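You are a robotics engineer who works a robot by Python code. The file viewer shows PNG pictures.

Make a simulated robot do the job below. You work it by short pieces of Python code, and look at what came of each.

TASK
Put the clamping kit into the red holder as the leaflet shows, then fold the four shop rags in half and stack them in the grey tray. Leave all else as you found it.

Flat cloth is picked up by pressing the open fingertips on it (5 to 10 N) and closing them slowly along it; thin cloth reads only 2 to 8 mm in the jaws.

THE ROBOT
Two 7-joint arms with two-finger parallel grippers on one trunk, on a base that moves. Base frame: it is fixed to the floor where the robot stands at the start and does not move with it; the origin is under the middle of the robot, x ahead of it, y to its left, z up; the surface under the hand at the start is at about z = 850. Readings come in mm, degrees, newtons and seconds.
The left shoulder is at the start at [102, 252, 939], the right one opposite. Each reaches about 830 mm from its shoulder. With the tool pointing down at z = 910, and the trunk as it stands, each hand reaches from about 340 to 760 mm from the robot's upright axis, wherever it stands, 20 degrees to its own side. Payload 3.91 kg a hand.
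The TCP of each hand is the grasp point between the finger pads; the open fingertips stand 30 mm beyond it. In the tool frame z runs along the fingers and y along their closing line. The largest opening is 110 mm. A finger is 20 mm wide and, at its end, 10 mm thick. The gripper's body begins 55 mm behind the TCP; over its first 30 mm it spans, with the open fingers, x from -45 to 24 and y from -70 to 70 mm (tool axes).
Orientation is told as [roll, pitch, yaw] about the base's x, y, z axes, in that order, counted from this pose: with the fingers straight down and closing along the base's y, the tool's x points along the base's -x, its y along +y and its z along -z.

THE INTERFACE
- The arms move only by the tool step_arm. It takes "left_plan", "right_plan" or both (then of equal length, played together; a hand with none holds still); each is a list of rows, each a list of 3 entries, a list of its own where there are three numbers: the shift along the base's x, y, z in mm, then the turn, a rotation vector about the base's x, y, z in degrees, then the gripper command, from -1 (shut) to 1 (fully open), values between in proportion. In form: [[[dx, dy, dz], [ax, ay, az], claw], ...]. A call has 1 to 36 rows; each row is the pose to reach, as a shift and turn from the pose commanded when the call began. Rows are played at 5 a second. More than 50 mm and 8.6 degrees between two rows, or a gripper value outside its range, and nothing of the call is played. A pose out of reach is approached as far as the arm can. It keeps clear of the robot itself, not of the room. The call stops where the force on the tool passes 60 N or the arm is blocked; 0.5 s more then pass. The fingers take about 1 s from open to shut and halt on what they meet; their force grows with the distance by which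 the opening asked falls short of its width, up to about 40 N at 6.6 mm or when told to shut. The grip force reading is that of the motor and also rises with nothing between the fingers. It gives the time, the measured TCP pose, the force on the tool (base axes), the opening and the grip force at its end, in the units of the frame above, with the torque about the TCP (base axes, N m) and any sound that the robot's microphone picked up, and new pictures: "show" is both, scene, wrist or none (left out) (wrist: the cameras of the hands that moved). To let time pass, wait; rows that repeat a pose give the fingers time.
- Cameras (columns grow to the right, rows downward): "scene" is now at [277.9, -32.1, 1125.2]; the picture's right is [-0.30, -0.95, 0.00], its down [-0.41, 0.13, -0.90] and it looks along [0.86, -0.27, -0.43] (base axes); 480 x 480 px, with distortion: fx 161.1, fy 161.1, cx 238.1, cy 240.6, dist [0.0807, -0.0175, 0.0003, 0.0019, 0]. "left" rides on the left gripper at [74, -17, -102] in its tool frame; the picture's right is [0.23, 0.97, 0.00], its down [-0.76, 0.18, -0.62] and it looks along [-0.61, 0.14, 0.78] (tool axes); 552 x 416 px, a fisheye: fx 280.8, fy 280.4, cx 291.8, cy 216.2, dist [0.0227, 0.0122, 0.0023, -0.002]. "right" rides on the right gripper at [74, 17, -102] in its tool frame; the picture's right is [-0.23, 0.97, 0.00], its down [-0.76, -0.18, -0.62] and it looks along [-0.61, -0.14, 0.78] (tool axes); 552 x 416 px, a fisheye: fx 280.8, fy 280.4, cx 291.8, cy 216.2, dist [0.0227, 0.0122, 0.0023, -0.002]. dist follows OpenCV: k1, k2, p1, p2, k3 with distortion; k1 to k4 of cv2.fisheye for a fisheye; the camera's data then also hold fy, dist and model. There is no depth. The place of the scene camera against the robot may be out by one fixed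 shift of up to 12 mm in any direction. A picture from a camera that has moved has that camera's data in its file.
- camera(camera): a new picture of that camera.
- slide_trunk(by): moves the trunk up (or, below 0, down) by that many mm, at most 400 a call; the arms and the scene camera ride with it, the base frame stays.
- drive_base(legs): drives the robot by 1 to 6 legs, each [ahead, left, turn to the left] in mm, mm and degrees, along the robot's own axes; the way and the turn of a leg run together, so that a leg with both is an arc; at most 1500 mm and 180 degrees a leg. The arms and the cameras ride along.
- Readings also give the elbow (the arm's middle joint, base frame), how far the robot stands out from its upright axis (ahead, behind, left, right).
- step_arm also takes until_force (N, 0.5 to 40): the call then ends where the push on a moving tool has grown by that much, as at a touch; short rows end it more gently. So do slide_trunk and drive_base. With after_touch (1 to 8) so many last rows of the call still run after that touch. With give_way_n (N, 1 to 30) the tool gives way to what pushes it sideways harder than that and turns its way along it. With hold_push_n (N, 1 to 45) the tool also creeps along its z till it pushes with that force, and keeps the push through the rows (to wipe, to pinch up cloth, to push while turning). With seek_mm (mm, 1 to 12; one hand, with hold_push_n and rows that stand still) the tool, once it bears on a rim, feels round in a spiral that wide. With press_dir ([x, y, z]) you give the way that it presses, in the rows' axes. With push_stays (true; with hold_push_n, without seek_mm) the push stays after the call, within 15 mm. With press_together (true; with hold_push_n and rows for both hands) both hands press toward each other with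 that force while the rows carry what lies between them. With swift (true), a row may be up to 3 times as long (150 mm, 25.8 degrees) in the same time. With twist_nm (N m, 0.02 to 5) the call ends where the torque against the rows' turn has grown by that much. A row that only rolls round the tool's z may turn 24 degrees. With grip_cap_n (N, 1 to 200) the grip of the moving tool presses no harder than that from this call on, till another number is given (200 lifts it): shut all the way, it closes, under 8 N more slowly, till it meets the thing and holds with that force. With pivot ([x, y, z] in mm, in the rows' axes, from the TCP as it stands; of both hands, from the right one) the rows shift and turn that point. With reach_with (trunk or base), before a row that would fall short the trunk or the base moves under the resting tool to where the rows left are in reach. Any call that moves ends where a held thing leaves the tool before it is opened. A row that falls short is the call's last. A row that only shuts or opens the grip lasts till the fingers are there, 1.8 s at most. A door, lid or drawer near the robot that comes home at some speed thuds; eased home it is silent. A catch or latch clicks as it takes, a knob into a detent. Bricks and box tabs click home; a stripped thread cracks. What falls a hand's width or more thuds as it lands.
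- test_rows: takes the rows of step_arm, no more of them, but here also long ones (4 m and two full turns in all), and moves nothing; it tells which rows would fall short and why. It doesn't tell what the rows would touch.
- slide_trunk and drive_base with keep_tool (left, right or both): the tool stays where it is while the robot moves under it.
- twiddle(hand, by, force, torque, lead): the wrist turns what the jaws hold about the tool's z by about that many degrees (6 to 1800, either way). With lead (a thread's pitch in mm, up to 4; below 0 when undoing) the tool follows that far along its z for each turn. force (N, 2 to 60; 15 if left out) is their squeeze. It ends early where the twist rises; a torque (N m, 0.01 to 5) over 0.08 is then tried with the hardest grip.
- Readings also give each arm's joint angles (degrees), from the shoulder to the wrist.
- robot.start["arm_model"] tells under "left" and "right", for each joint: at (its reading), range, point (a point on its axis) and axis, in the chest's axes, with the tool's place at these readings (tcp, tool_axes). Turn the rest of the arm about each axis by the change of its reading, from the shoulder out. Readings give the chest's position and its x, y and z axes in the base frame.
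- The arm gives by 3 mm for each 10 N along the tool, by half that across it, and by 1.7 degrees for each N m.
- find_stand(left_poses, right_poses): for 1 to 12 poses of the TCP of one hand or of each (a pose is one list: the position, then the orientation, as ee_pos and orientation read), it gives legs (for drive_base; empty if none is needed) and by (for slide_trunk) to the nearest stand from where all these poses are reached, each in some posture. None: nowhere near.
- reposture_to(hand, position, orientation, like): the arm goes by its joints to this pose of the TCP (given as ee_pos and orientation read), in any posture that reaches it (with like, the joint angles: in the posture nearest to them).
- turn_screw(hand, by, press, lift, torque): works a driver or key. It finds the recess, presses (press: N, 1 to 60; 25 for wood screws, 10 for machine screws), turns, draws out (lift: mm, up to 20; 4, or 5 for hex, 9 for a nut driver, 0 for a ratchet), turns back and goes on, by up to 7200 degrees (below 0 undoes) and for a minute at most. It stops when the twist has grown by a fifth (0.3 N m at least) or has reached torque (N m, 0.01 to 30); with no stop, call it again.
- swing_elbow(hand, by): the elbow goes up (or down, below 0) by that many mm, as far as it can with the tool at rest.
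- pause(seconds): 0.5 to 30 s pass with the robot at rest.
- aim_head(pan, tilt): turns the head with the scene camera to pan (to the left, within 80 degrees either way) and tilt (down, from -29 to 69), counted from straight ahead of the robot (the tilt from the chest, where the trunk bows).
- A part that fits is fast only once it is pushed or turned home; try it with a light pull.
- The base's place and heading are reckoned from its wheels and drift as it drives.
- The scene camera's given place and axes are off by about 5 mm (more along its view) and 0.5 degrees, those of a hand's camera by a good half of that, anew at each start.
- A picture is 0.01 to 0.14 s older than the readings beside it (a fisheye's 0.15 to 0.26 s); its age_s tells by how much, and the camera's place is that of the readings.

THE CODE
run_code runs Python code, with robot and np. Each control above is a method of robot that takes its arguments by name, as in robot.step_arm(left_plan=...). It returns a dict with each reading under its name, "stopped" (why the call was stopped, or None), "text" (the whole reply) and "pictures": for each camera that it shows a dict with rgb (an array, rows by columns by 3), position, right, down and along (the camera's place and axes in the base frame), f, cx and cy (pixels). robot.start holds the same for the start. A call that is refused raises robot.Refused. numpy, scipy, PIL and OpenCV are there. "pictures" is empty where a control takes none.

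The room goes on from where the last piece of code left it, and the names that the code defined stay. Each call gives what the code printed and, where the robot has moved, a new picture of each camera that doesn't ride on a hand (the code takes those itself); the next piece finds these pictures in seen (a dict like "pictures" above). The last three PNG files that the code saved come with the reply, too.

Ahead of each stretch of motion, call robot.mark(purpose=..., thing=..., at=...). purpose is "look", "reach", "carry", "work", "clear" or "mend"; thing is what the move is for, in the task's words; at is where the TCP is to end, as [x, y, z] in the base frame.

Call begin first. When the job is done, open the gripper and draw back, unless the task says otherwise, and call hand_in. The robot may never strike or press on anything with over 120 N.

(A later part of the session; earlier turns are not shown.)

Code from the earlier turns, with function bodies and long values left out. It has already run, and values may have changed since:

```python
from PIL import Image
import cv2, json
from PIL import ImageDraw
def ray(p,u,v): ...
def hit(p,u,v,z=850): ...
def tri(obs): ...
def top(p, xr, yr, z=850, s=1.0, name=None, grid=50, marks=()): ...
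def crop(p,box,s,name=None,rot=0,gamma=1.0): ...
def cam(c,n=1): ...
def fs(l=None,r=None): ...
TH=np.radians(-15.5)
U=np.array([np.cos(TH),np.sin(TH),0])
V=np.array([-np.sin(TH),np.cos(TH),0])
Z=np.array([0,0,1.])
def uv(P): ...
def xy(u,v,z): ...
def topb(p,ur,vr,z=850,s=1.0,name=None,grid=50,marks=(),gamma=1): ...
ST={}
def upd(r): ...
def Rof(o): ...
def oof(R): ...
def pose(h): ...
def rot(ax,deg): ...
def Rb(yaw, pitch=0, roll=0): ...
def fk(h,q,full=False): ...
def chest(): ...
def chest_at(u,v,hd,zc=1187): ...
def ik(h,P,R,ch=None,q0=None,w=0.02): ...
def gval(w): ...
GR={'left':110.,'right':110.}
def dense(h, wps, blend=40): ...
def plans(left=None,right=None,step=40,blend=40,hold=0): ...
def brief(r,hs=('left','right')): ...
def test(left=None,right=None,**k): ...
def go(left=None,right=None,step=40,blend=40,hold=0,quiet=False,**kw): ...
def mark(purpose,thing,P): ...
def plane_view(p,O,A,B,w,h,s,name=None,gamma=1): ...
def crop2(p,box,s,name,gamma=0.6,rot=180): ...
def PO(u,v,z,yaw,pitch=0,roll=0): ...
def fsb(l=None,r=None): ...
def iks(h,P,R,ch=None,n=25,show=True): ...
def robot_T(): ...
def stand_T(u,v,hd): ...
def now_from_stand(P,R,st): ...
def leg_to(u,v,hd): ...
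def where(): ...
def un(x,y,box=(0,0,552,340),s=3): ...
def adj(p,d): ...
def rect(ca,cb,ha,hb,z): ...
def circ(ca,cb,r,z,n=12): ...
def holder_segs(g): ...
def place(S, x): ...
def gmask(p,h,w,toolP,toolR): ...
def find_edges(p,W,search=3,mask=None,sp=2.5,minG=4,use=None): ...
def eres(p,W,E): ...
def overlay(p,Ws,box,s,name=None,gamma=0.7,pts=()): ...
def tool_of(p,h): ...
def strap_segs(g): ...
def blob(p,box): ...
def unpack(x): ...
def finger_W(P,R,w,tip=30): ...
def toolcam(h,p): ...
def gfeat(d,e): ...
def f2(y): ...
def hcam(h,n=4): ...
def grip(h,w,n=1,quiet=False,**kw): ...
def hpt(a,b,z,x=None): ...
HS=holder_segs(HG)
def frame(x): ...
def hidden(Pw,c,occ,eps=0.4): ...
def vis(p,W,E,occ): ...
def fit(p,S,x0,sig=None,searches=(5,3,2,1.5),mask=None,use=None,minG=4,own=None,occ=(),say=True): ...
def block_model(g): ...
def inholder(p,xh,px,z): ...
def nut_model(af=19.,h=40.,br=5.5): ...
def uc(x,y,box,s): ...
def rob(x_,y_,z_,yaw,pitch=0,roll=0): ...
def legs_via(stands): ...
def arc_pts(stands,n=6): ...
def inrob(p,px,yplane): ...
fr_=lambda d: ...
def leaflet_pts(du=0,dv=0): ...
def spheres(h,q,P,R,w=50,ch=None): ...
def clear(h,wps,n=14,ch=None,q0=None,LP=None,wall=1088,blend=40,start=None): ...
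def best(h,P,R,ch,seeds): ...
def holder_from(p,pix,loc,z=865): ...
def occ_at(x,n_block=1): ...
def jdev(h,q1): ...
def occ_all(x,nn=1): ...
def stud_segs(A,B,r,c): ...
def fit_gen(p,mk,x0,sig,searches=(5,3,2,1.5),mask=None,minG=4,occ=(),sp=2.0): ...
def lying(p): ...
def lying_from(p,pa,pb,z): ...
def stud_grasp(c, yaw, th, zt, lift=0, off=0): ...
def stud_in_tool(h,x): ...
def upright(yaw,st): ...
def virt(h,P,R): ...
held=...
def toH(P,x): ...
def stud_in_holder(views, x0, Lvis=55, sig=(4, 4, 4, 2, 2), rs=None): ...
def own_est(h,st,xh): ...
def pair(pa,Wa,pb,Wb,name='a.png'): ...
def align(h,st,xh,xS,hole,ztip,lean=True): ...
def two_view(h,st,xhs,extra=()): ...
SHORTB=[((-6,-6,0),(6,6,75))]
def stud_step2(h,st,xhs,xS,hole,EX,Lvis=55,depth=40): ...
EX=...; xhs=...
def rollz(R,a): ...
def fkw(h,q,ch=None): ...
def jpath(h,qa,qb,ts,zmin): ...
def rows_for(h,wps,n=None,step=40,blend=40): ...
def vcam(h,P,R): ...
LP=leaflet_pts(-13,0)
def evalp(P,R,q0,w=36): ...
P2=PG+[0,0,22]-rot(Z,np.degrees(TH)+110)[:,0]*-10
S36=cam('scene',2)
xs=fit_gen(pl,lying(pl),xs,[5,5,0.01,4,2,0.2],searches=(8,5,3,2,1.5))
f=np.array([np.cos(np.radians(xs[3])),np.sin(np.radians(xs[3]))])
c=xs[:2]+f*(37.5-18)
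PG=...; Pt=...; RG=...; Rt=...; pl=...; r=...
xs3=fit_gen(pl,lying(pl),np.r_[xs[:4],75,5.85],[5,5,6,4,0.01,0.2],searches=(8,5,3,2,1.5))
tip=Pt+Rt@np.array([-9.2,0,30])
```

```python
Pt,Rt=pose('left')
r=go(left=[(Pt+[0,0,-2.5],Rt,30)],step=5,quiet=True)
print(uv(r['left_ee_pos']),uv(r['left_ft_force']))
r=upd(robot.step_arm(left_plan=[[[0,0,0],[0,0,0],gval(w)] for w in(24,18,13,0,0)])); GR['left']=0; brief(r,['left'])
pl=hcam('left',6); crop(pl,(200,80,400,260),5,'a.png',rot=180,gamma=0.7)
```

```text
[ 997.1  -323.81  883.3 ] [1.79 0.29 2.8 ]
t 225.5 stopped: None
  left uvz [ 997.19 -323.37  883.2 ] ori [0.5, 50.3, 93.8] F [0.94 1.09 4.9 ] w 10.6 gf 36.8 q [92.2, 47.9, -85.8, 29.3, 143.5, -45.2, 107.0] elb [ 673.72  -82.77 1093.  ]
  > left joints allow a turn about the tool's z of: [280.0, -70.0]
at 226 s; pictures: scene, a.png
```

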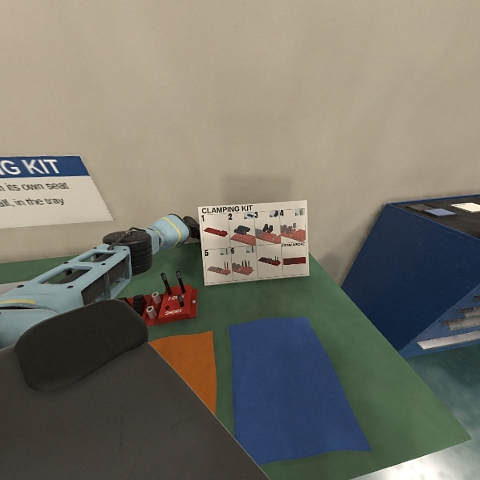

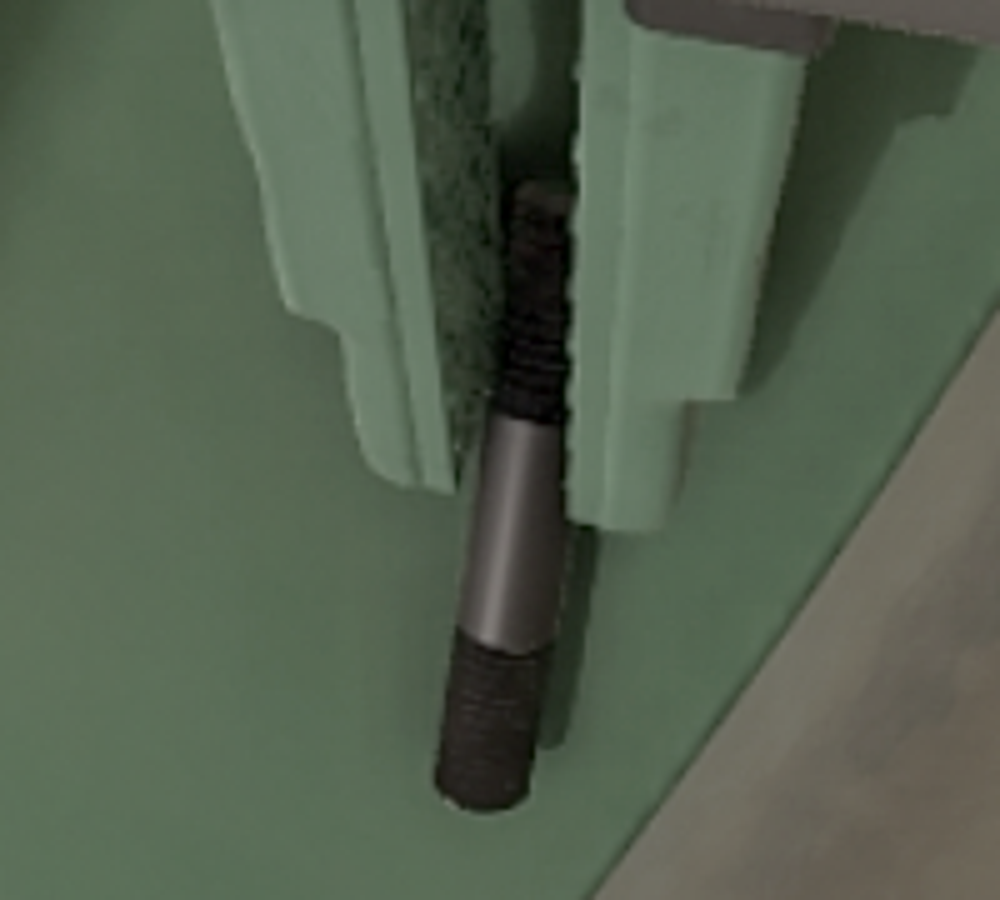

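```python
Pt,Rt=pose('left'); tip=uv(Pt+Rt@np.array([-9.2,0,30])); print(tip)
x0=lying_from(pl,un(545,185,(200,80,400,260),5),un(482,800,(200,80,400,260),5),tip[2]+5.4); print(x0)
x0[3]=(x0[3]+360)%180; x0[4]=75
xg=fit_gen(pl,lying(pl),x0,[4,4,0.3,4,0.5,0.2])
overlay(pl,[lying(pl)(xg)],(240,90,360,240),6,'a.png')
stS=stud_in_tool('left',xg); print(stS)
P1=Pt-Rt[:,2]*150+[0,0,12]
w=[(Pt+[0,0,14]-Rt[:,2]*6,Rt,0),(P1,Rt,0),(xy(860,-20,1050),Rb(105,-42),0)]
clear('left',w,n=8,LP=LP,blend=20); test(left=w,blend=20)
```

```text
[1002.62 -339.7   856.96]
[1006.45 -357.64  862.36  -68.35   77.1     5.8 ]
  fit [1007.67 -356.24  862.36  108.5    74.99    5.91] n 59 ends [6, 0] inl 52 med 0.11
(array([29.94,  0.89, 68.7 ]), array([-0.64, -0.01, -0.77]))
[ 997. -323.  883.] err 0 leaf 40 fore wall 44 tab 35 elb [ 673.  -83. 1094.] [ 92.  48. -86.  29. 144. -45. 107.]
[ 987. -292.  924.] err 0 leaf 70 hand0 wall 55 tab 77 elb [ 674.  -17. 1124.] [ 96.  60. -89.  48. 139. -42. 116.]
[ 973. -251.  959.] err 0 leaf 70 hand8 wall 69 tab 111 elb [ 663.   35. 1146.] [100.  70. -90.  59. 135. -42. 121.]
[ 958. -209.  991.] err 0 leaf 81 hand8 wall 84 tab 144 elb [ 646.   78. 1161.] [103.  78. -90.  68. 132. -45. 124.]
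[ 934. -162. 1007.] err 0 leaf 112 hand0 wall 106 tab 162 elb [ 621.  118. 1170.] [105.  86. -89.  75. 129. -49. 125.]
[ 909. -115. 1021.] err 0 leaf 131 hand0 wall 129 tab 178 elb [ 594.  152. 1177.] [106.  94. -88.  80. 128. -53. 125.]
[ 885.  -67. 1036.] err 0 leaf 165 hand0 wall 152 tab 195 elb [ 564.  180. 1183.] [106. 101. -86.  84. 127. -59. 124.]
[ 860.  -20. 1050.] err 0 leaf 209 hand0 wall 175 tab 212 elb [ 535.  202. 1188.] [106. 107. -84.  86. 127. -65. 122.]
every row is in reach
at 226 s; pictures: scene, a.png
```

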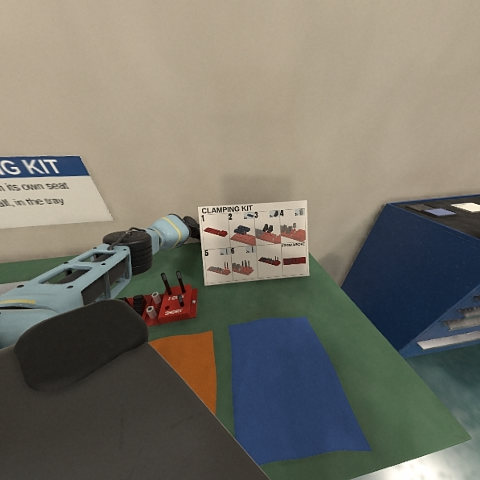

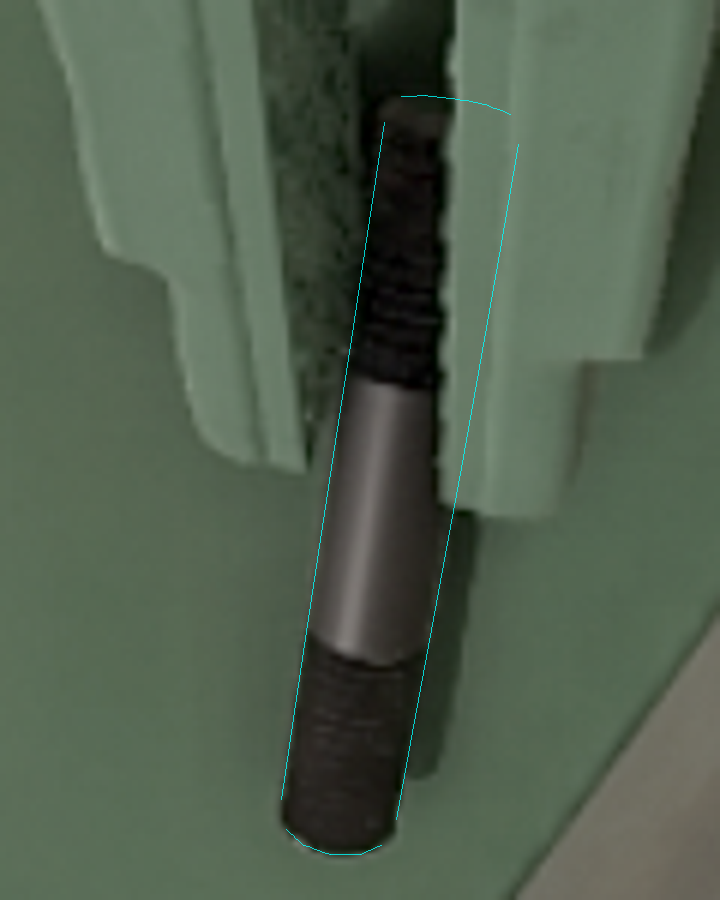

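```python
mark('carry','short stud to its hole in the red holder',xy(620,-110,960))
r=go(left=w,step=36,blend=20)
pl=hcam('left',4); overlay(pl,[stud_segs(*held('left',stS,75),5.9,pl['position'])],(240,90,360,240),5,'a.png')
sl=[[79,31,-81,135,12,-80,66],[100,60,-90,120,60,-60,20],[110,70,-90,120,80,-70,-30],[90,40,-80,120,40,-60,0]]
sr=[[a,b,c,d,e,f_,g] for a,b,c,d,e,f_,g in sl]+[[121,93,-103,135,96,-42,-13]]
for st in[(110,-290,0),(60,-290,0),(110,-340,0),(70,-340,0),(20,-340,0)]:
    ch=chest_at(*st,1184.5); print(st)
    for nm,h,P,R,sd in[('Lrag','left',xy(440,-340,882),Rb(-90),sl),('Rrag','right',xy(440,-540,882),Rb(90),sr),('Lup','left',xy(480,-340,1060),Rb(-90),sl),('Rup','right',xy(480,-540,1060),Rb(90),sr),('ins','left',xy(622,-108,945),Rb(-30,40),sl),('view','right',xy(590,-265,985),Rb(70,55),sr)]:
        m,q,el=best(h,P,R,ch,sd); print('   ',nm,round(m),q.round(),uv(el).round())
```

```text
t 229.1 stopped: None
  left uvz [ 860.65  -20.76 1047.7 ] ori [-0.3, 41.8, 89.2] F [ 3.02  0.32 -1.5 ] w 10.6 gf 35.8 q [106.4, 107.2, -84.1, 86.0, 126.3, -64.9, 121.5] elb [ 535.59  201.66 1187.1 ]
  > left joints allow a turn about the tool's z of: [300.0, -50.0]
(110, -290, 0)
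    Lrag 28 [101.   5. -98. 108.  76. -85.  14.] [ 484.  -36. 1106.]
    Rrag 9 [ 90.  63. -88. 135.  70. -85. -17.] [ 324. -824. 1110.]
    Lup 25 [124.   6. -89. 102. 102. -90.   6.] [ 484.  -32. 1245.]
    Rup 15 [118.  60. -82. 129. 100. -98. -20.] [ 349. -815. 1200.]
    ins 23 [ 89.  55. -78. 121.  49. -58.  41.] [ 357.  217. 1096.]
    view 32 [ 89.  33. -77. 112.  66. -42.   8.] [ 431. -700. 1068.]
(60, -290, 0)
    Lrag 29 [101.   6. -97.  99.  78. -84.   4.] [ 435.  -34. 1109.]
    Rrag 19 [ 85.  58. -79. 125.  72. -88. -24.] [ 289. -809. 1090.]
    Lup 23 [122.   6. -89.  93. 100. -92.  -3.] [ 436.  -35. 1235.]
    Rup 26 [ 136.   55. -105.  118.  104.  -88.  -28.] [ 309. -797. 1256.]
    ins 34 [ 91.  50. -78. 110.  54. -56.  35.] [ 330.  199. 1097.]
    view 44 [ 93.  30. -79. 100.  77. -39.  -3.] [ 394. -685. 1084.]
(110, -340, 0)
    Lrag 29 [101.  14. -98. 115.  75. -85.  13.] [ 480.  -36. 1106.]
    Rrag 10 [ 92.  53. -89. 134.  70. -87.  -8.] [ 368. -839. 1097.]
    Lup 25 [125.  15. -89. 110. 102. -90.   5.] [ 479.  -31. 1246.]
    Rup 16 [116.  51. -79. 128. 100. -99. -12.] [ 390. -831. 1196.]
    ins 24 [ 91.  63. -81. 120.  55. -52.  35.] [ 326.  194. 1116.]
    view 37 [ 88.  25. -76. 107.  60. -45.  12.] [ 447. -704. 1055.]
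(70, -340, 0)
    Lrag 32 [102.  14. -98. 109.  77. -83.   6.] [ 441.  -34. 1114.]
    Rrag 18 [ 86.  50. -81. 126.  70. -91. -15.] [ 331. -829. 1077.]
    Lup 24 [123.  14. -89. 103. 101. -91.  -2.] [ 441.  -34. 1238.]
    Rup 24 [ 136.   47. -105.  120.  105.  -85.  -20.] [ 346. -817. 1270.]
    ins 32 [ 93.  58. -81. 112.  59. -51.  30.] [ 308.  179. 1114.]
    view 46 [ 92.  23. -78.  98.  69. -41.   4.] [ 417. -695. 1072.]
(20, -340, 0)
    Lrag 33 [103.  14. -97.  99.  79. -82.  -3.] [ 393.  -39. 1119.]
    Rrag 28 [104.  47. -98. 116.  78. -80. -19.] [ 313. -814. 1134.]
    Lup 22 [122.  13. -89.  92.  99. -93. -11.] [ 394.  -44. 1230.]
    Rup 30 [ 134.   43. -105.  109.  105.  -85.  -27.] [ 313. -799. 1267.]
    ins 44 [ 95.  52. -81. 100.  64. -49.  23.] [ 286.  157. 1113.]
    view 43 [109.  20. -99.  86.  94. -24.  -8.] [ 390. -676. 1152.]
at 229 s; pictures: scene, a.png
```

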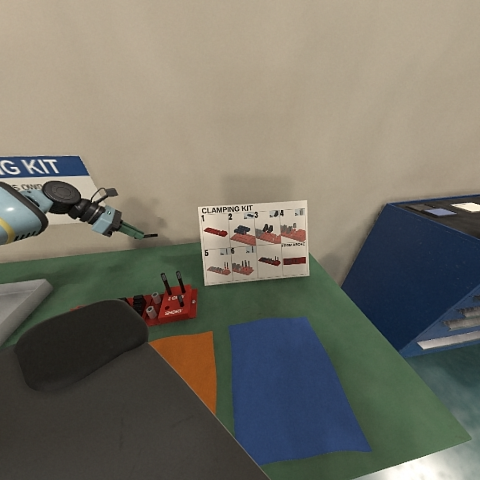

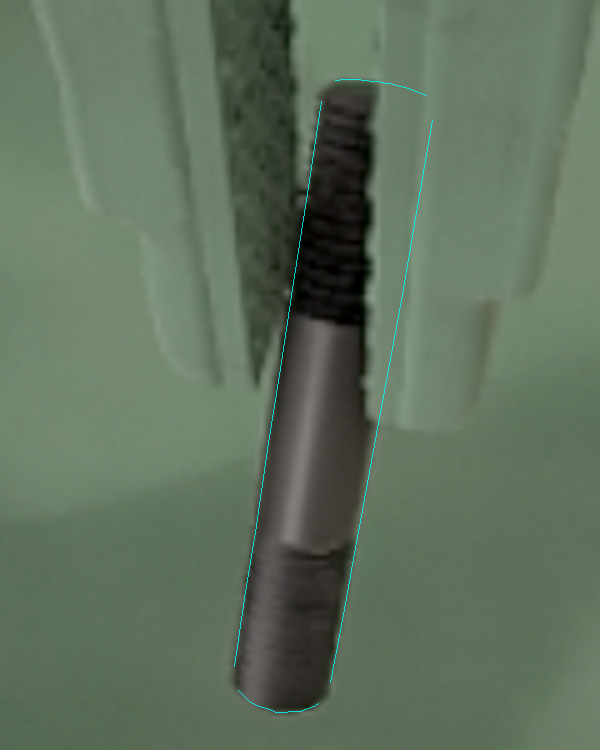

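```python
stE=(70,-310,0)
arc_pts([stE])
r=upd(robot.drive_base(legs=legs_via([stE]))); brief(r); where()
r=upd(robot.aim_head(pan=0,tilt=42))
S37=cam('scene',6); topb(S37,(250,900),(-740,300),852,1.3,'b.png',grid=50)
```

```text
[ 116. -229.] -38; [ 102. -243.] -30; [  91. -258.] -23; [  82. -274.] -15; [  75. -292.] -8; [  70. -310.] 0; 
t 231.7 stopped: None
  left uvz [ 442.64  347.11 1047.5 ] ori [-0.3, 41.8, 134.9] F [ 1.89  2.18 -1.3 ] w 10.6 gf 35.8 q [106.5, 107.2, -84.1, 86.0, 126.3, -64.9, 121.5] elb [  55.94  269.76 1187.1 ]
  right uvz [ 473.44 -608.51 1019.7 ] ori [0.2, -45.0, 34.4] F [ 0.62 -0.35 -3.2 ] w 58.6 gf 0.1 q [120.8, 92.9, -102.8, 134.6, 95.2, -42.6, -12.2] elb [ 139.16 -894.34 1172.1 ]
robot u,v [  75.42 -306.39] hd 0.1 chest z 1184.4 out [450.0, 280.0, 780.0, 650.0]
at 233 s; pictures: scene, b.png
```

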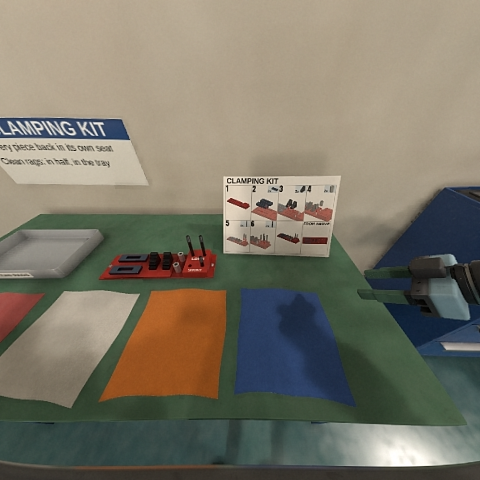

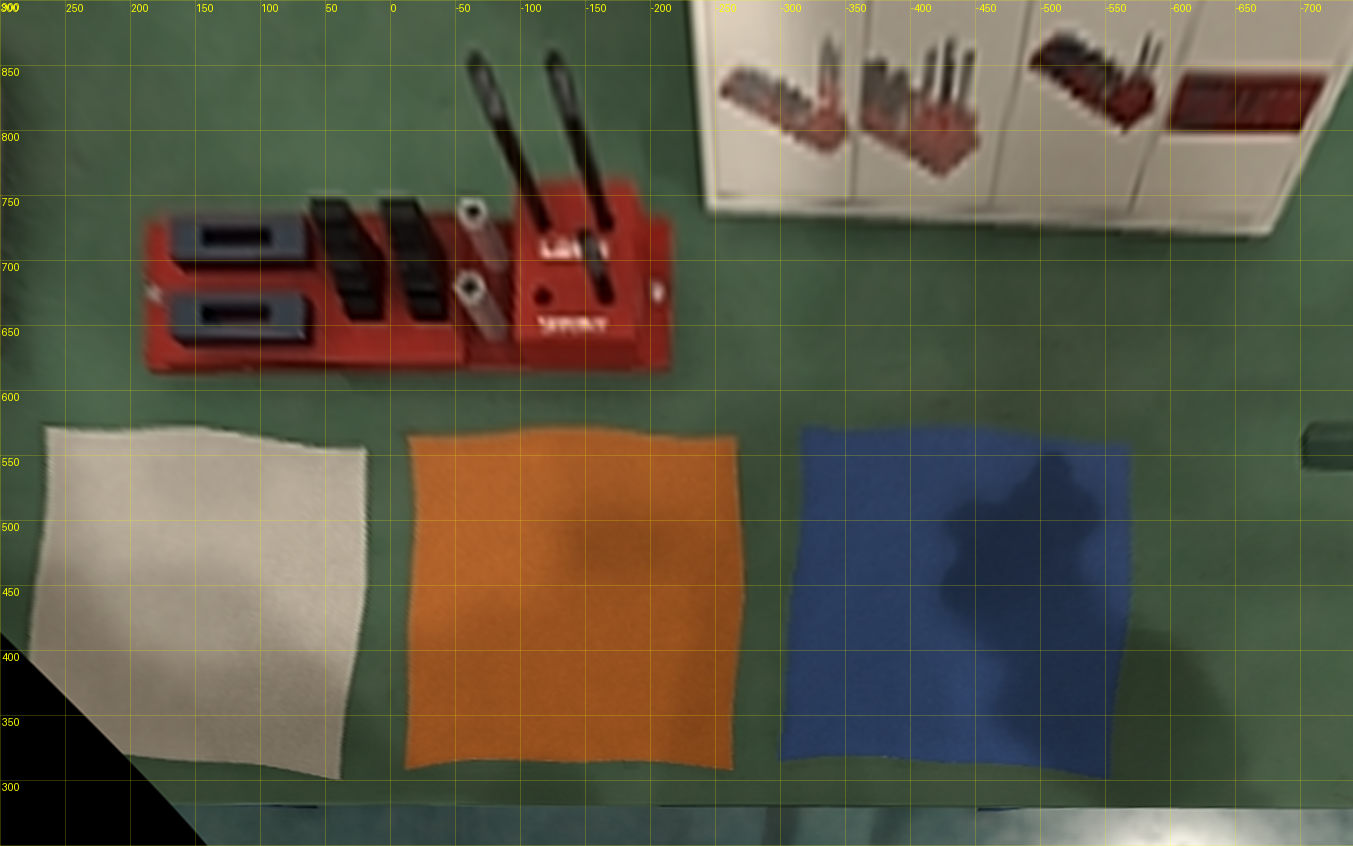

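```python
print(EX, SHORTB)
RI=upright(-30,stS); hole=(-26,-130)
A=hpt(-26-10,-130,21.8+24,xhs['left']); PI=A-RI@stS[0]; print(uv(A),uv(PI),oof(RI))
qa=np.array(ST['left_joint angles']); qb=ik('left',PI,RI,q0=[92,54,-80,112,57,-53,32])[0]; print(qb.round())
wl=[]
for t in(0.25,0.5,0.72):
    P,R=fkw('left',qa+(qb-qa)*t); print(uv(P).round(),oof(R).round()); P=P.copy(); P[2]=max(P[2],1030); wl.append((P,R,0))
wl+=[(PI+[0,0,25]-U*35+V*10,RI,0),(PI,RI,0)]
wr=[(xy(585,-290,985),Rb(68,55),59)]
print(len(plans(left=wl,right=wr,step=46)['left_plan'])); test(left=wl,right=wr,step=46)
at,L=dense('left',wl)
for s in np.linspace(0,L,12):
    P,R,g=at(s); print(uv(P).round(),uv(P+R@stS[0]).round())
```

```text
[([((-6, -6, 0), (6, 6, 125))], (26, -130, -7)), ([((-6, -6, 0), (6, 6, 125))], (26, -175, -7))] [((-6, -6, 0), (6, 6, 75))]
[ 629.82 -118.55  906.83] [ 611.58 -108.47  978.82] [ -0.54 -39.7  -45.09]
[ 95.  56. -78. 117.  58. -58.  36.]
[ 518.  257. 1009.] [-22.  23.  86.]
[575. 152. 981.] [-26.  -0.  45.]
[606.  44. 970.] [-22. -20.   9.]
27
every row is in reach
[ 442.  347. 1048.] [ 501.  313. 1016.]
[ 471.  313. 1041.] [ 521.  271. 1004.]
[ 500.  279. 1034.] [540. 233. 991.]
[ 526.  243. 1030.] [556. 196. 981.]
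[ 547.  203. 1030.] [569. 157. 975.]
[ 568.  164. 1030.] [582. 121. 970.]
[ 584.  120. 1030.] [592.  83. 965.]
[ 598.   74. 1030.] [603.  44. 961.]
[ 603.   27. 1027.] [608.   4. 956.]
[ 593.  -22. 1018.] [602. -39. 945.]
[ 582.  -71. 1009.] [597. -83. 936.]
[ 612. -108.  979.] [ 630. -119.  907.]
at 233 s; pictures: scene
```

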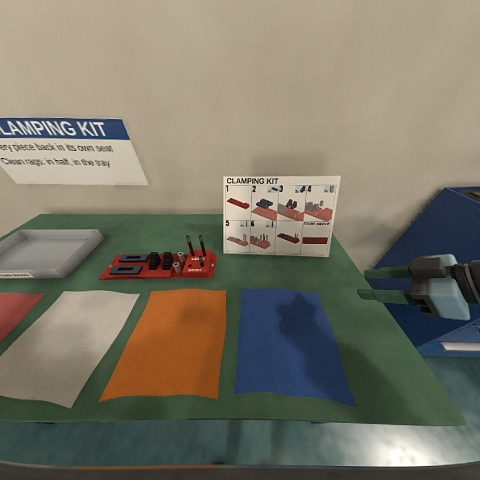

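```python
mark('carry','short stud to its hole in the red holder',PI)
r=go(left=wl,right=wr,step=46,hold=2)
EX2=EX+[(SHORTB,(-26,-175,-7))]
ps={k:hcam(k,6) for k in('left','right')}
I=Image.new('RGB',(1104*2,832))
for i,k in enumerate(ps): I.paste(overlay(ps[k],[place(HS,xhs[k])],(0,0,552,416),2),(1104*i,0))
I.save('a.png')
```

```text
t 239.0 stopped: None
  left uvz [ 611.67 -108.59  978.4 ] ori [-0.6, -39.7, -44.9] F [ 1.83  2.38 -1.5 ] w 10.6 gf 35.8 q [101.9, 56.6, -86.7, 117.1, 59.1, -54.3, 38.7] elb [ 329.37  204.35 1140.7 ]
  right uvz [ 585.07 -289.58  985.3 ] ori [0.2, -54.7, 52.3] F [ 1.09 -0.94 -3.4 ] w 58.6 gf 0.1 q [109.6, 32.9, -100.8, 107.1, 70.2, -25.0, 16.7] elb [ 420.81 -716.61 1157.  ]
  > left joints allow a turn about the tool's z of: [240.0, -140.0]
  > right joints allow a turn about the tool's z of: [210.0, -350.0]
at 239 s; pictures: scene
```

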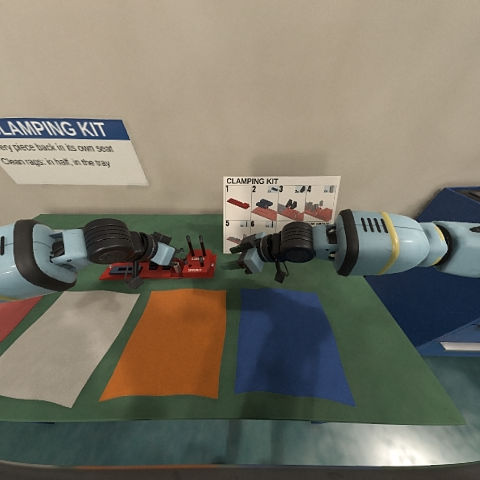

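```python
for i,k in enumerate(ps): overlay(ps[k],[place(HS,xhs[k])],(0,0,552,340),3,'ab'[i]+'.png')
```

```text
at 239 s; pictures: a.png, b.png
```

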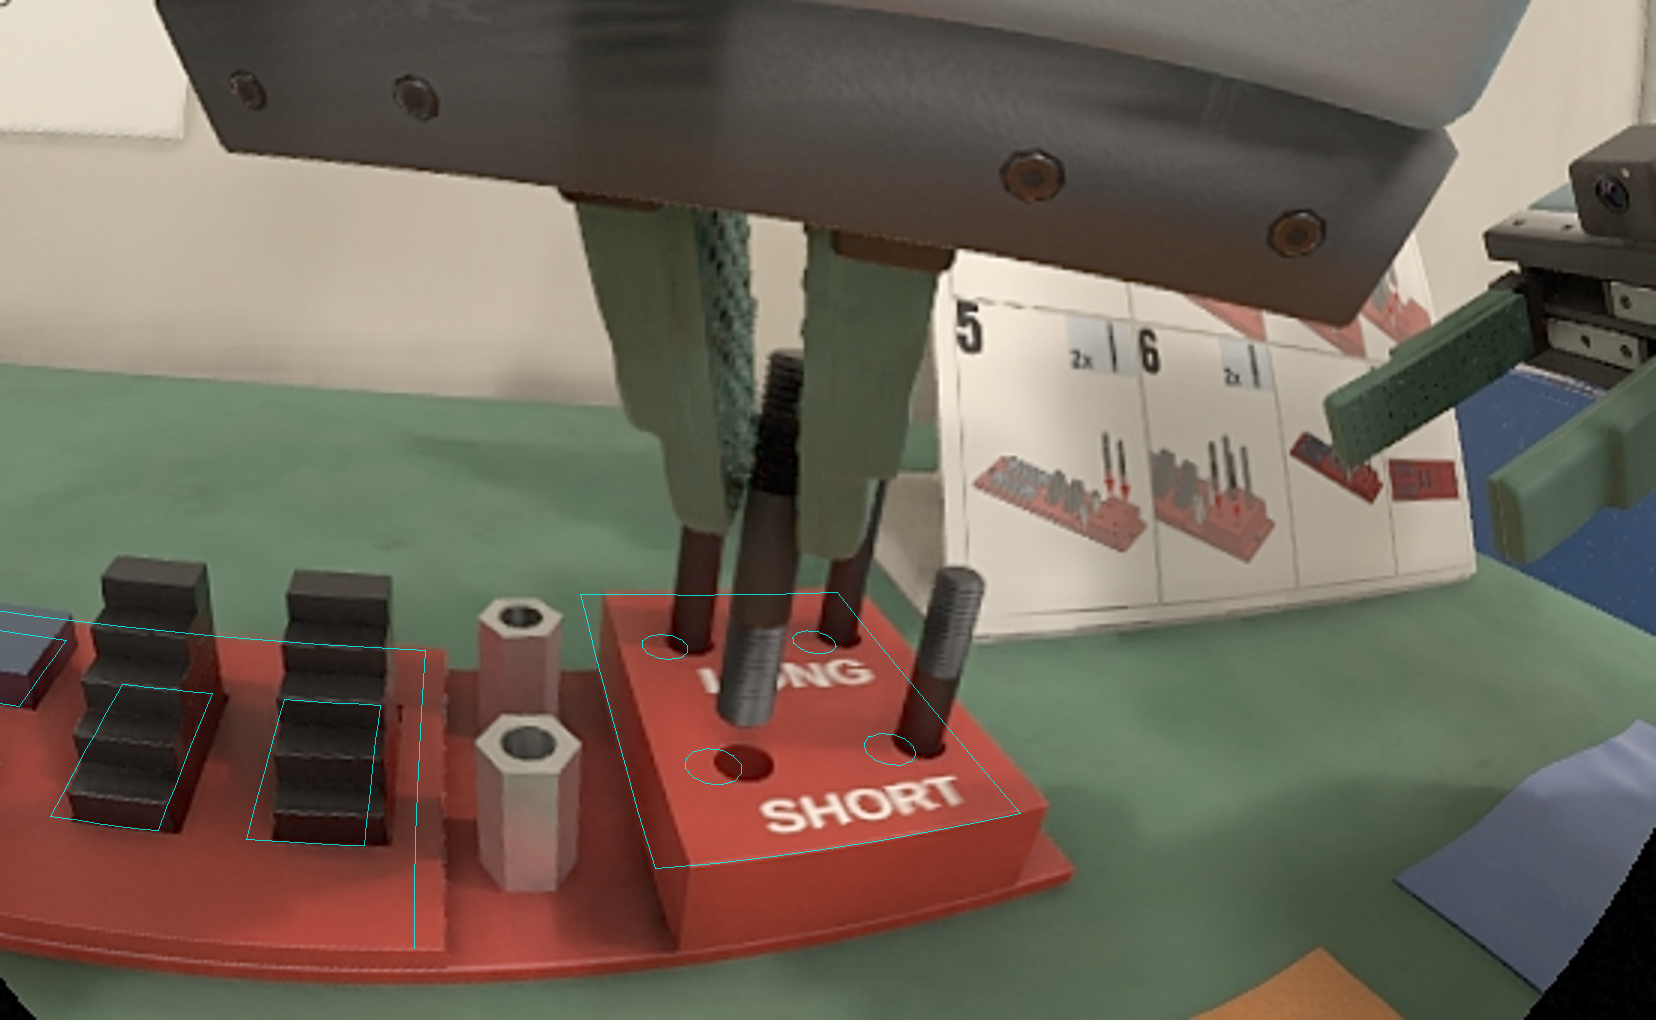

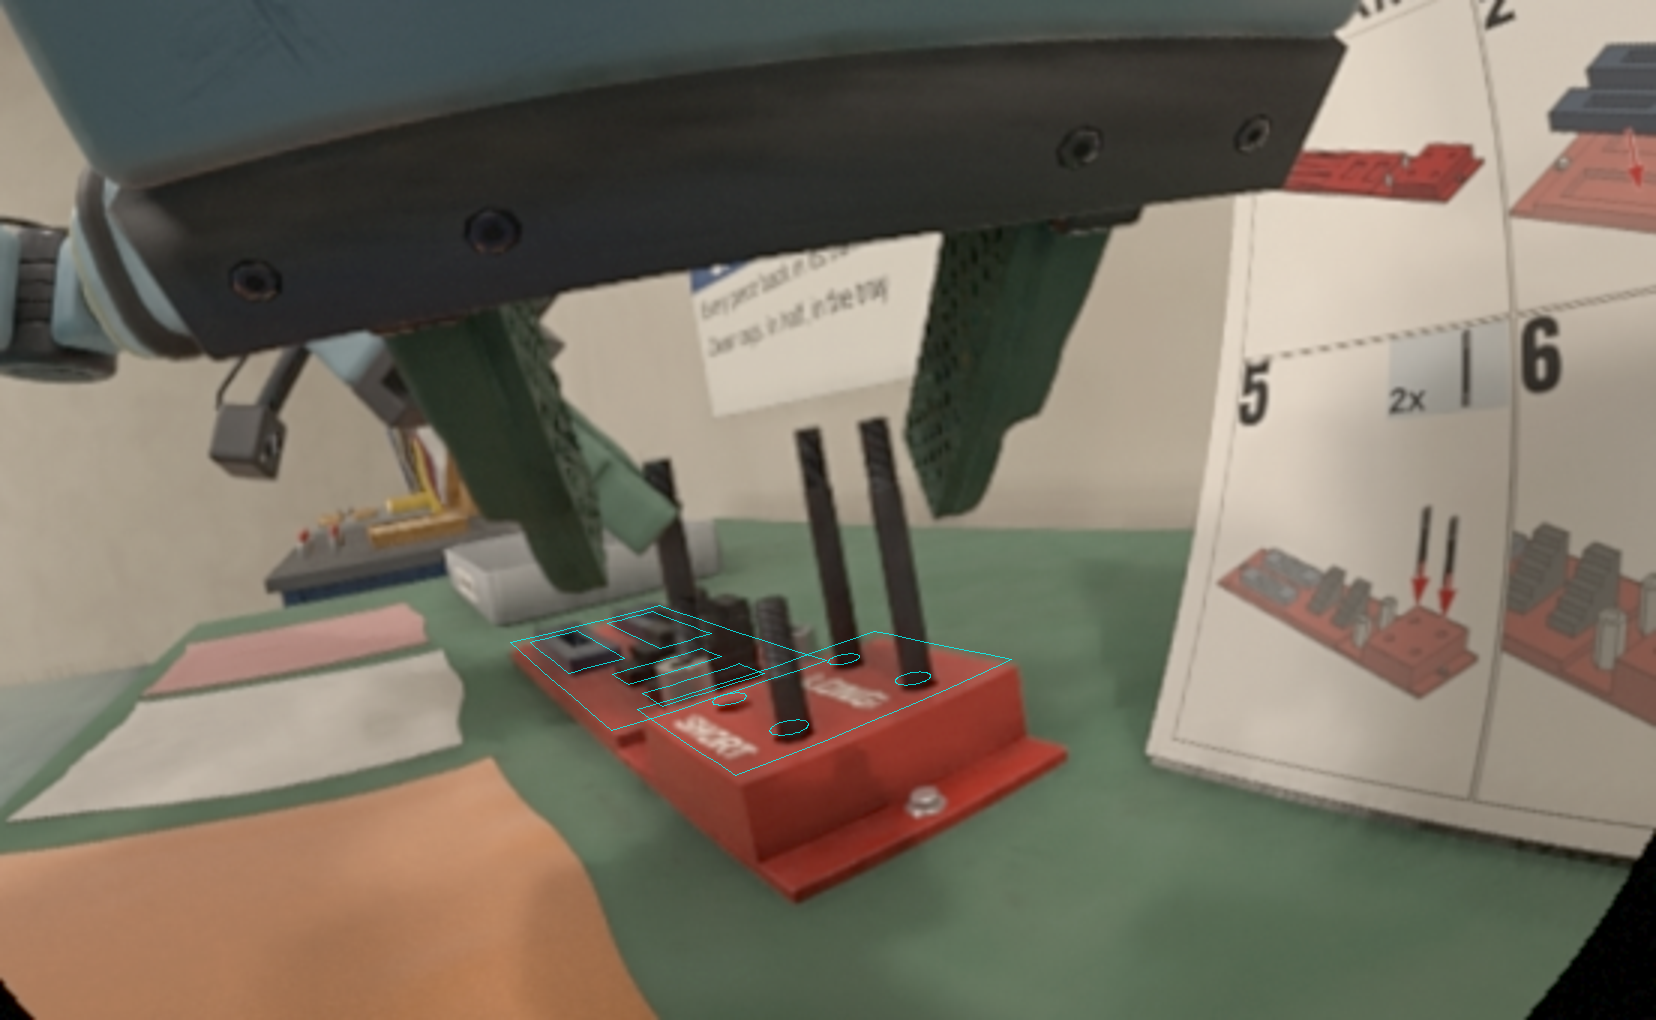

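```python
xh0={'left':np.array(xhs['left'])+[-2,-7.5,0,0,0,0],'right':np.array(xhs['right'])+[-1,-7.5,0,0,0,0]}
for k in ps:
    xh0[k]=fit(ps[k],HS,xh0[k],occ=occ_all(xh0[k],2)+[(b,[*uv(hpt(*c,xh0[k])),0]) for b,c in EX2],searches=(7,5,3,2,1.5),sig=[5,5,4,2,.7,.7])
ps,xhs,e0=two_view('left',stS,xh0,EX2)
xS,Ws=stud_in_holder([(ps[k],xhs[k]) for k in ps],e0,Lvis=42)
pair(ps['left'],[Ws[0],place(HS,xhs['left'])],ps['right'],[Ws[1],place(HS,xhs['right'])])
```

```text
fit [662.62   5.52 863.49   0.13   0.19   0.54] n 263 inl 243 med 0.14
  fit [665.79   0.93 856.42  -0.59  -0.3    0.48] n 120 inl 110 med 0.09
  fit [662.45   5.61 863.85   0.1    0.27   0.65] n 252 inl 233 med 0.15
  fit [665.96   1.04 856.38  -0.63  -0.29   0.46] n 134 inl 125 med 0.09
own [ -33.24 -124.03   42.78   -0.63    0.31]
stud in holder [ -34.76 -124.11   43.19   -0.04    0.61    5.79    5.59] [(75, 0.09), (39, 0.27)]
at 239 s; pictures: a.png
```

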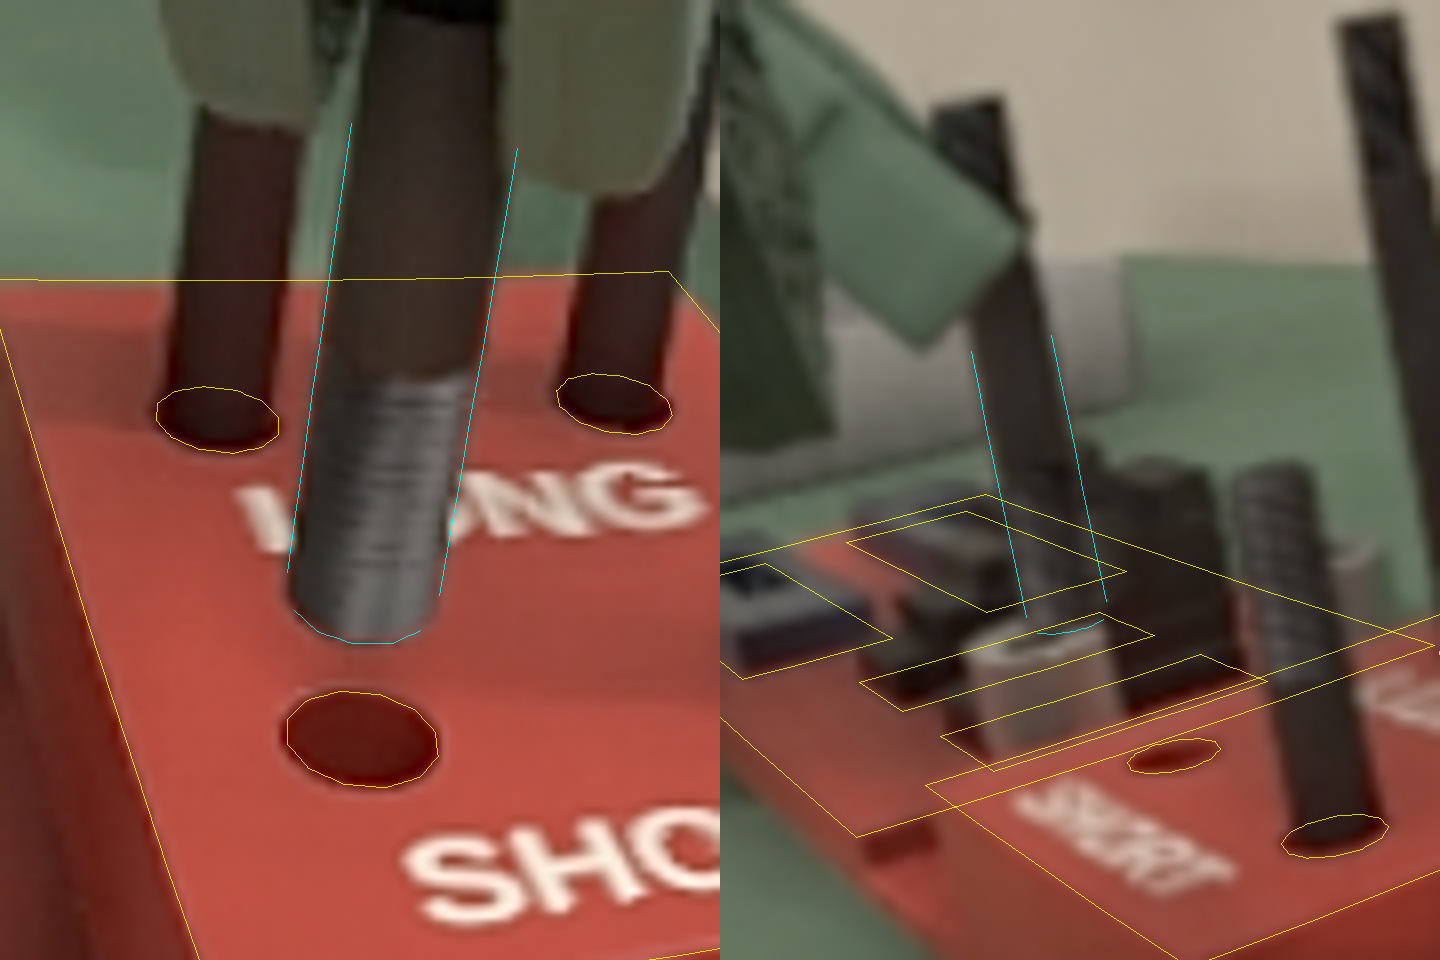

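```python
Pn,Rn=align('left',stS,xhs['left'],xS,hole,-6,lean=False)
mark('carry','short stud into its hole in the red holder',Pn)
xhs,xS=stud_step2('left',stS,xhs,xS,hole,EX2,Lvis=42)
```

```text
fit [662.41   6.01 864.17   0.07   0.2    0.73] n 217 inl 188 med 0.16
  fit [665.86   0.93 856.69  -0.57  -0.22   0.47] n 146 inl 131 med 0.1
own [ -23.77 -130.28   24.4    -0.68    0.31]
stud in holder [ -26.26 -129.8    25.06    2.92   -0.49    5.81    5.96] [(77, 0.09), (44, 0.35)]
t 244.0 stopped: stopped in row 12 (left hand): the force on the tool changed by as much as was asked; the commanded pose now lies on the row's line, as far along as the tool got
  left uvz [ 620.46 -114.87  929.9 ] ori [-0.7, -39.7, -44.8] F [ 2.    2.53 -0.3 ] w 10.6 gf 36.0 q [97.7, 53.9, -89.5, 113.1, 52.9, -49.7, 40.7] elb [ 338.43  194.51 1120.1 ]
  > left joints allow a turn about the tool's z of: [250.0, -200.0]
  > stopped in row 12 (left hand): the force on the tool changed by as much as was asked; the commanded pose now lies on the row's line, as far along as the tool got
sank 30.5 tip below block top 27.244035080578705
at 244 s; pictures: scene, a.png
```

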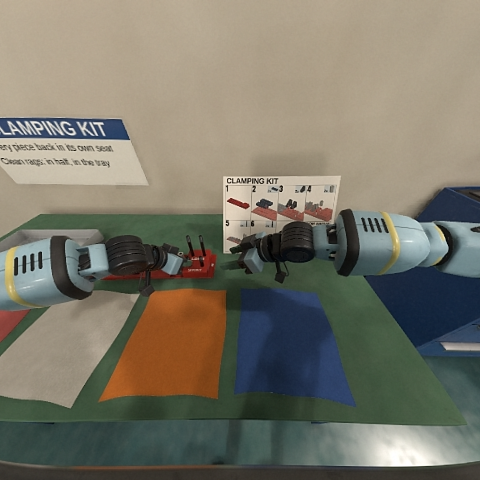

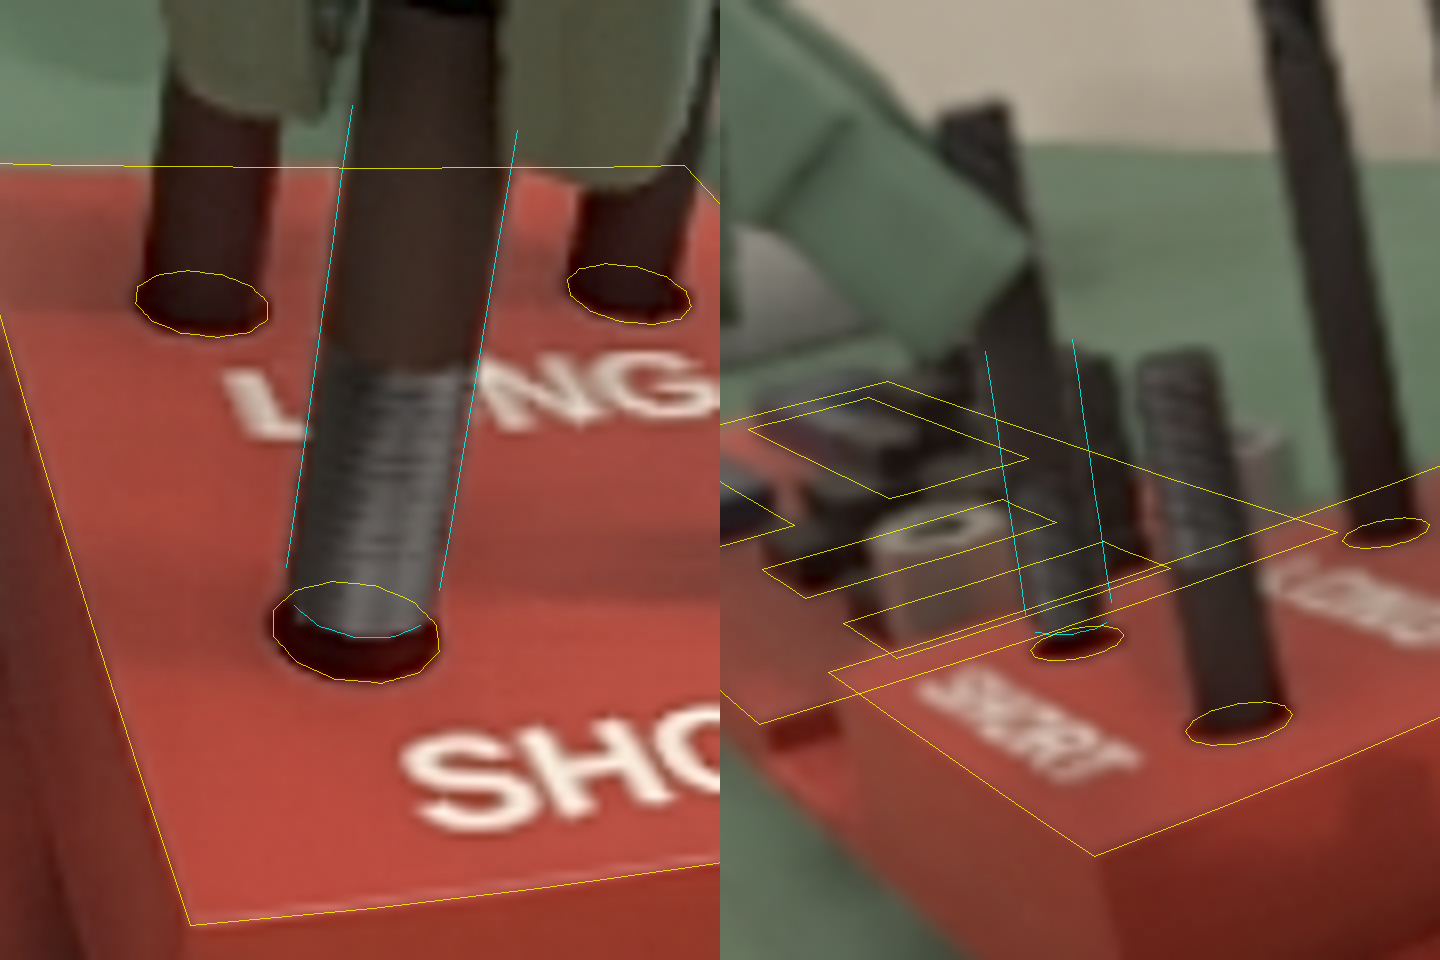

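```python
def rect(p,ur,vr,z,s=1.0):
    I=topb(p,ur,vr,z,s,grid=0); return np.array(I)
def rag_outline(p,c,z=853,half=175,s=1.0,name=None):
    ur=(c[0]-half,c[0]+half); vr=(c[1]-half,c[1]+half); a=rect(p,ur,vr,z,s).astype(np.float32)
    ch=a/(a.sum(2,keepdims=True)+1e-3); n=a.shape[0]
    cr=np.median(ch[n//2-60:n//2+60,n//2-60:n//2+60].reshape(-1,3),0)
    ring=np.r_[ch[int((half-141)*s)-4:int((half-141)*s),n//4:3*n//4].reshape(-1,3)]; cb=np.median(ring,0)
    d=cr-cb; t=((ch-cb)@d)/(d@d); m=(t>0.5)&(a.sum(2)>20)
    k,lab=cv2.connectedComponents(m.astype(np.uint8)); m=(lab==lab[n//2,n//2]).astype(np.uint8)
    cn=max(cv2.findContours(m,cv2.RETR_EXTERNAL,cv2.CHAIN_APPROX_NONE)[0],key=len)[:,0]
    P=np.c_[ur[1]-cn[:,1]/s,vr[1]-cn[:,0]/s]; cen=np.array([ur[1]-np.nonzero(m)[0].mean()/s,vr[1]-np.nonzero(m)[1].mean()/s])
    K={nm:P[np.argmax((P-cen)@np.array(dd))] for nm,dd in dict(BL=(1,1),BR=(1,-1),FR=(-1,-1),FL=(-1,1)).items()}
    if name:
        I=Image.fromarray(a.astype(np.uint8)).resize((n*2,n*2)); dr=ImageDraw.Draw(I); dr.line([tuple(x) for x in (cn*2+1).tolist()],fill=(0,255,255)); I.save(name)
    return cen,K,P
RAG={}
for nm,c,p_ in(('blue',(437,-433),S37),('orange',(440,-140),S37)):
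    cen,K,P=rag_outline(p_,c,name=nm+'.png'); RAG[nm]=(cen,K,P); print(nm,cen,K)
    print([ (k,round(np.linalg.norm(K[k[:2]]-K[k[2:]]))) for k in('BLBR','BRFR','FRFL','FLBL')])
```

```text
blue [ 439.88 -436.8 ] {'BL': array([ 570., -319.]), 'BR': array([ 555., -567.]), 'FR': array([ 302., -552.]), 'FL': array([ 316., -299.])}
[('BLBR', 248), ('BRFR', 253), ('FRFL', 253), ('FLBL', 255)]
orange [ 440.1  -141.97] {'BL': array([564., -19.]), 'BR': array([ 559., -266.]), 'FR': array([ 310., -263.]), 'FL': array([311., -12.])}
[('BLBR', 247), ('BRFR', 249), ('FRFL', 251), ('FLBL', 253)]
at 244 s; pictures: blue.png, orange.png
```

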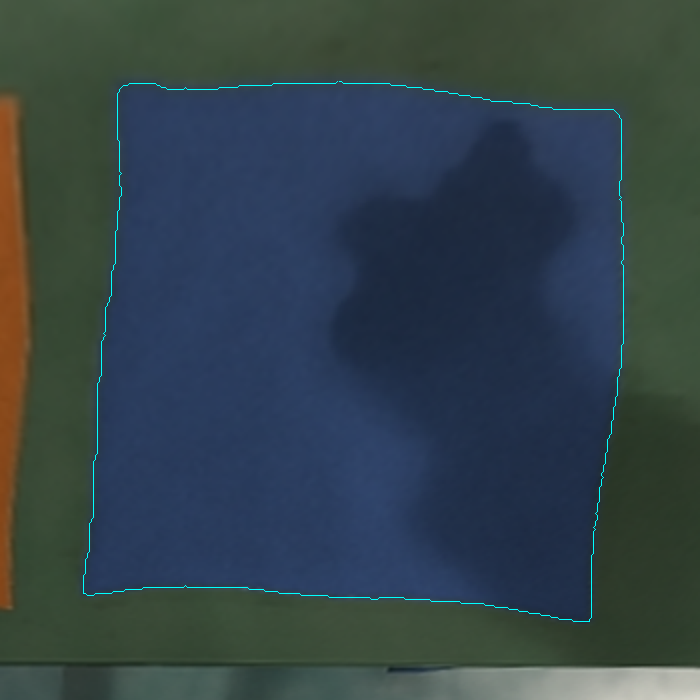

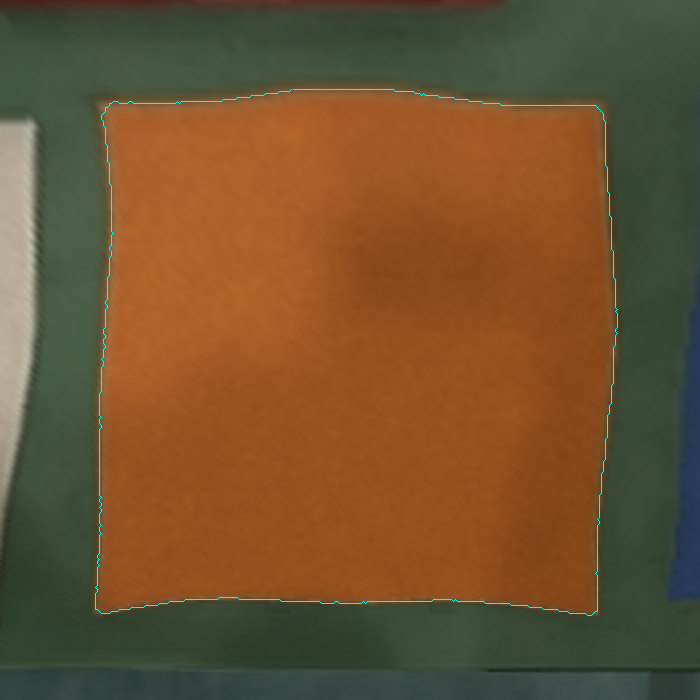

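```python
def midline(K,sp=100):
    a=(K['BL']+K['FL'])/2; b=(K['BR']+K['FR'])/2; c=(a+b)/2; d=(a-b)/np.linalg.norm(a-b)
    return c+d*sp,c-d*sp,np.degrees(np.arctan2(-d[0],d[1]))
pL,pR,ang=midline(RAG['blue'][1]); print(pL,pR,ang)
Pt,Rt=pose('left'); f=rot(Z,np.degrees(TH)-30)[:,0]
mark('clear','short stud',Pt-f*45)
grip('left',28,n=1,quiet=True)
go(left=[(Pt-f*42+[0,0,4],Rt,32)],step=22,quiet=True)
OW=56
HL=xy(pL[0]-7,pL[1]+3,930); HR=xy(pR[0]-6,pR[1],927)
wl=[(xy(510,-150,965),Rb(-55,25),OW),(HL+[0,0,25],Rb(-90+ang),OW),(HL,Rb(-90+ang),OW)]
wr=[(xy(490,-440,985),Rb(80,25),OW),(HR+[0,0,25],Rb(90+ang),OW),(HR,Rb(90+ang),OW)]
o=test(left=wl,right=wr)
pl_=plans(left=wl,right=wr); PL0,PR0=pose('left')[0],pose('right')[0]
print([round(np.linalg.norm(PL0+a[0]-PR0-b[0])) for a,b in zip(pl_['left_plan'],pl_['right_plan'])])
pl=hcam('left',3); crop(pl,(0,0,552,340),2,'a.png',rot=180,gamma=0.8)
```

```text
[ 441.53 -334.42] [ 429.97 -534.08] -3.312825500521362
every row is in reach
[208, 217, 227, 237, 245, 247, 243, 237, 230, 223, 216, 208, 203, 203]
at 246 s; pictures: scene, a.png
```

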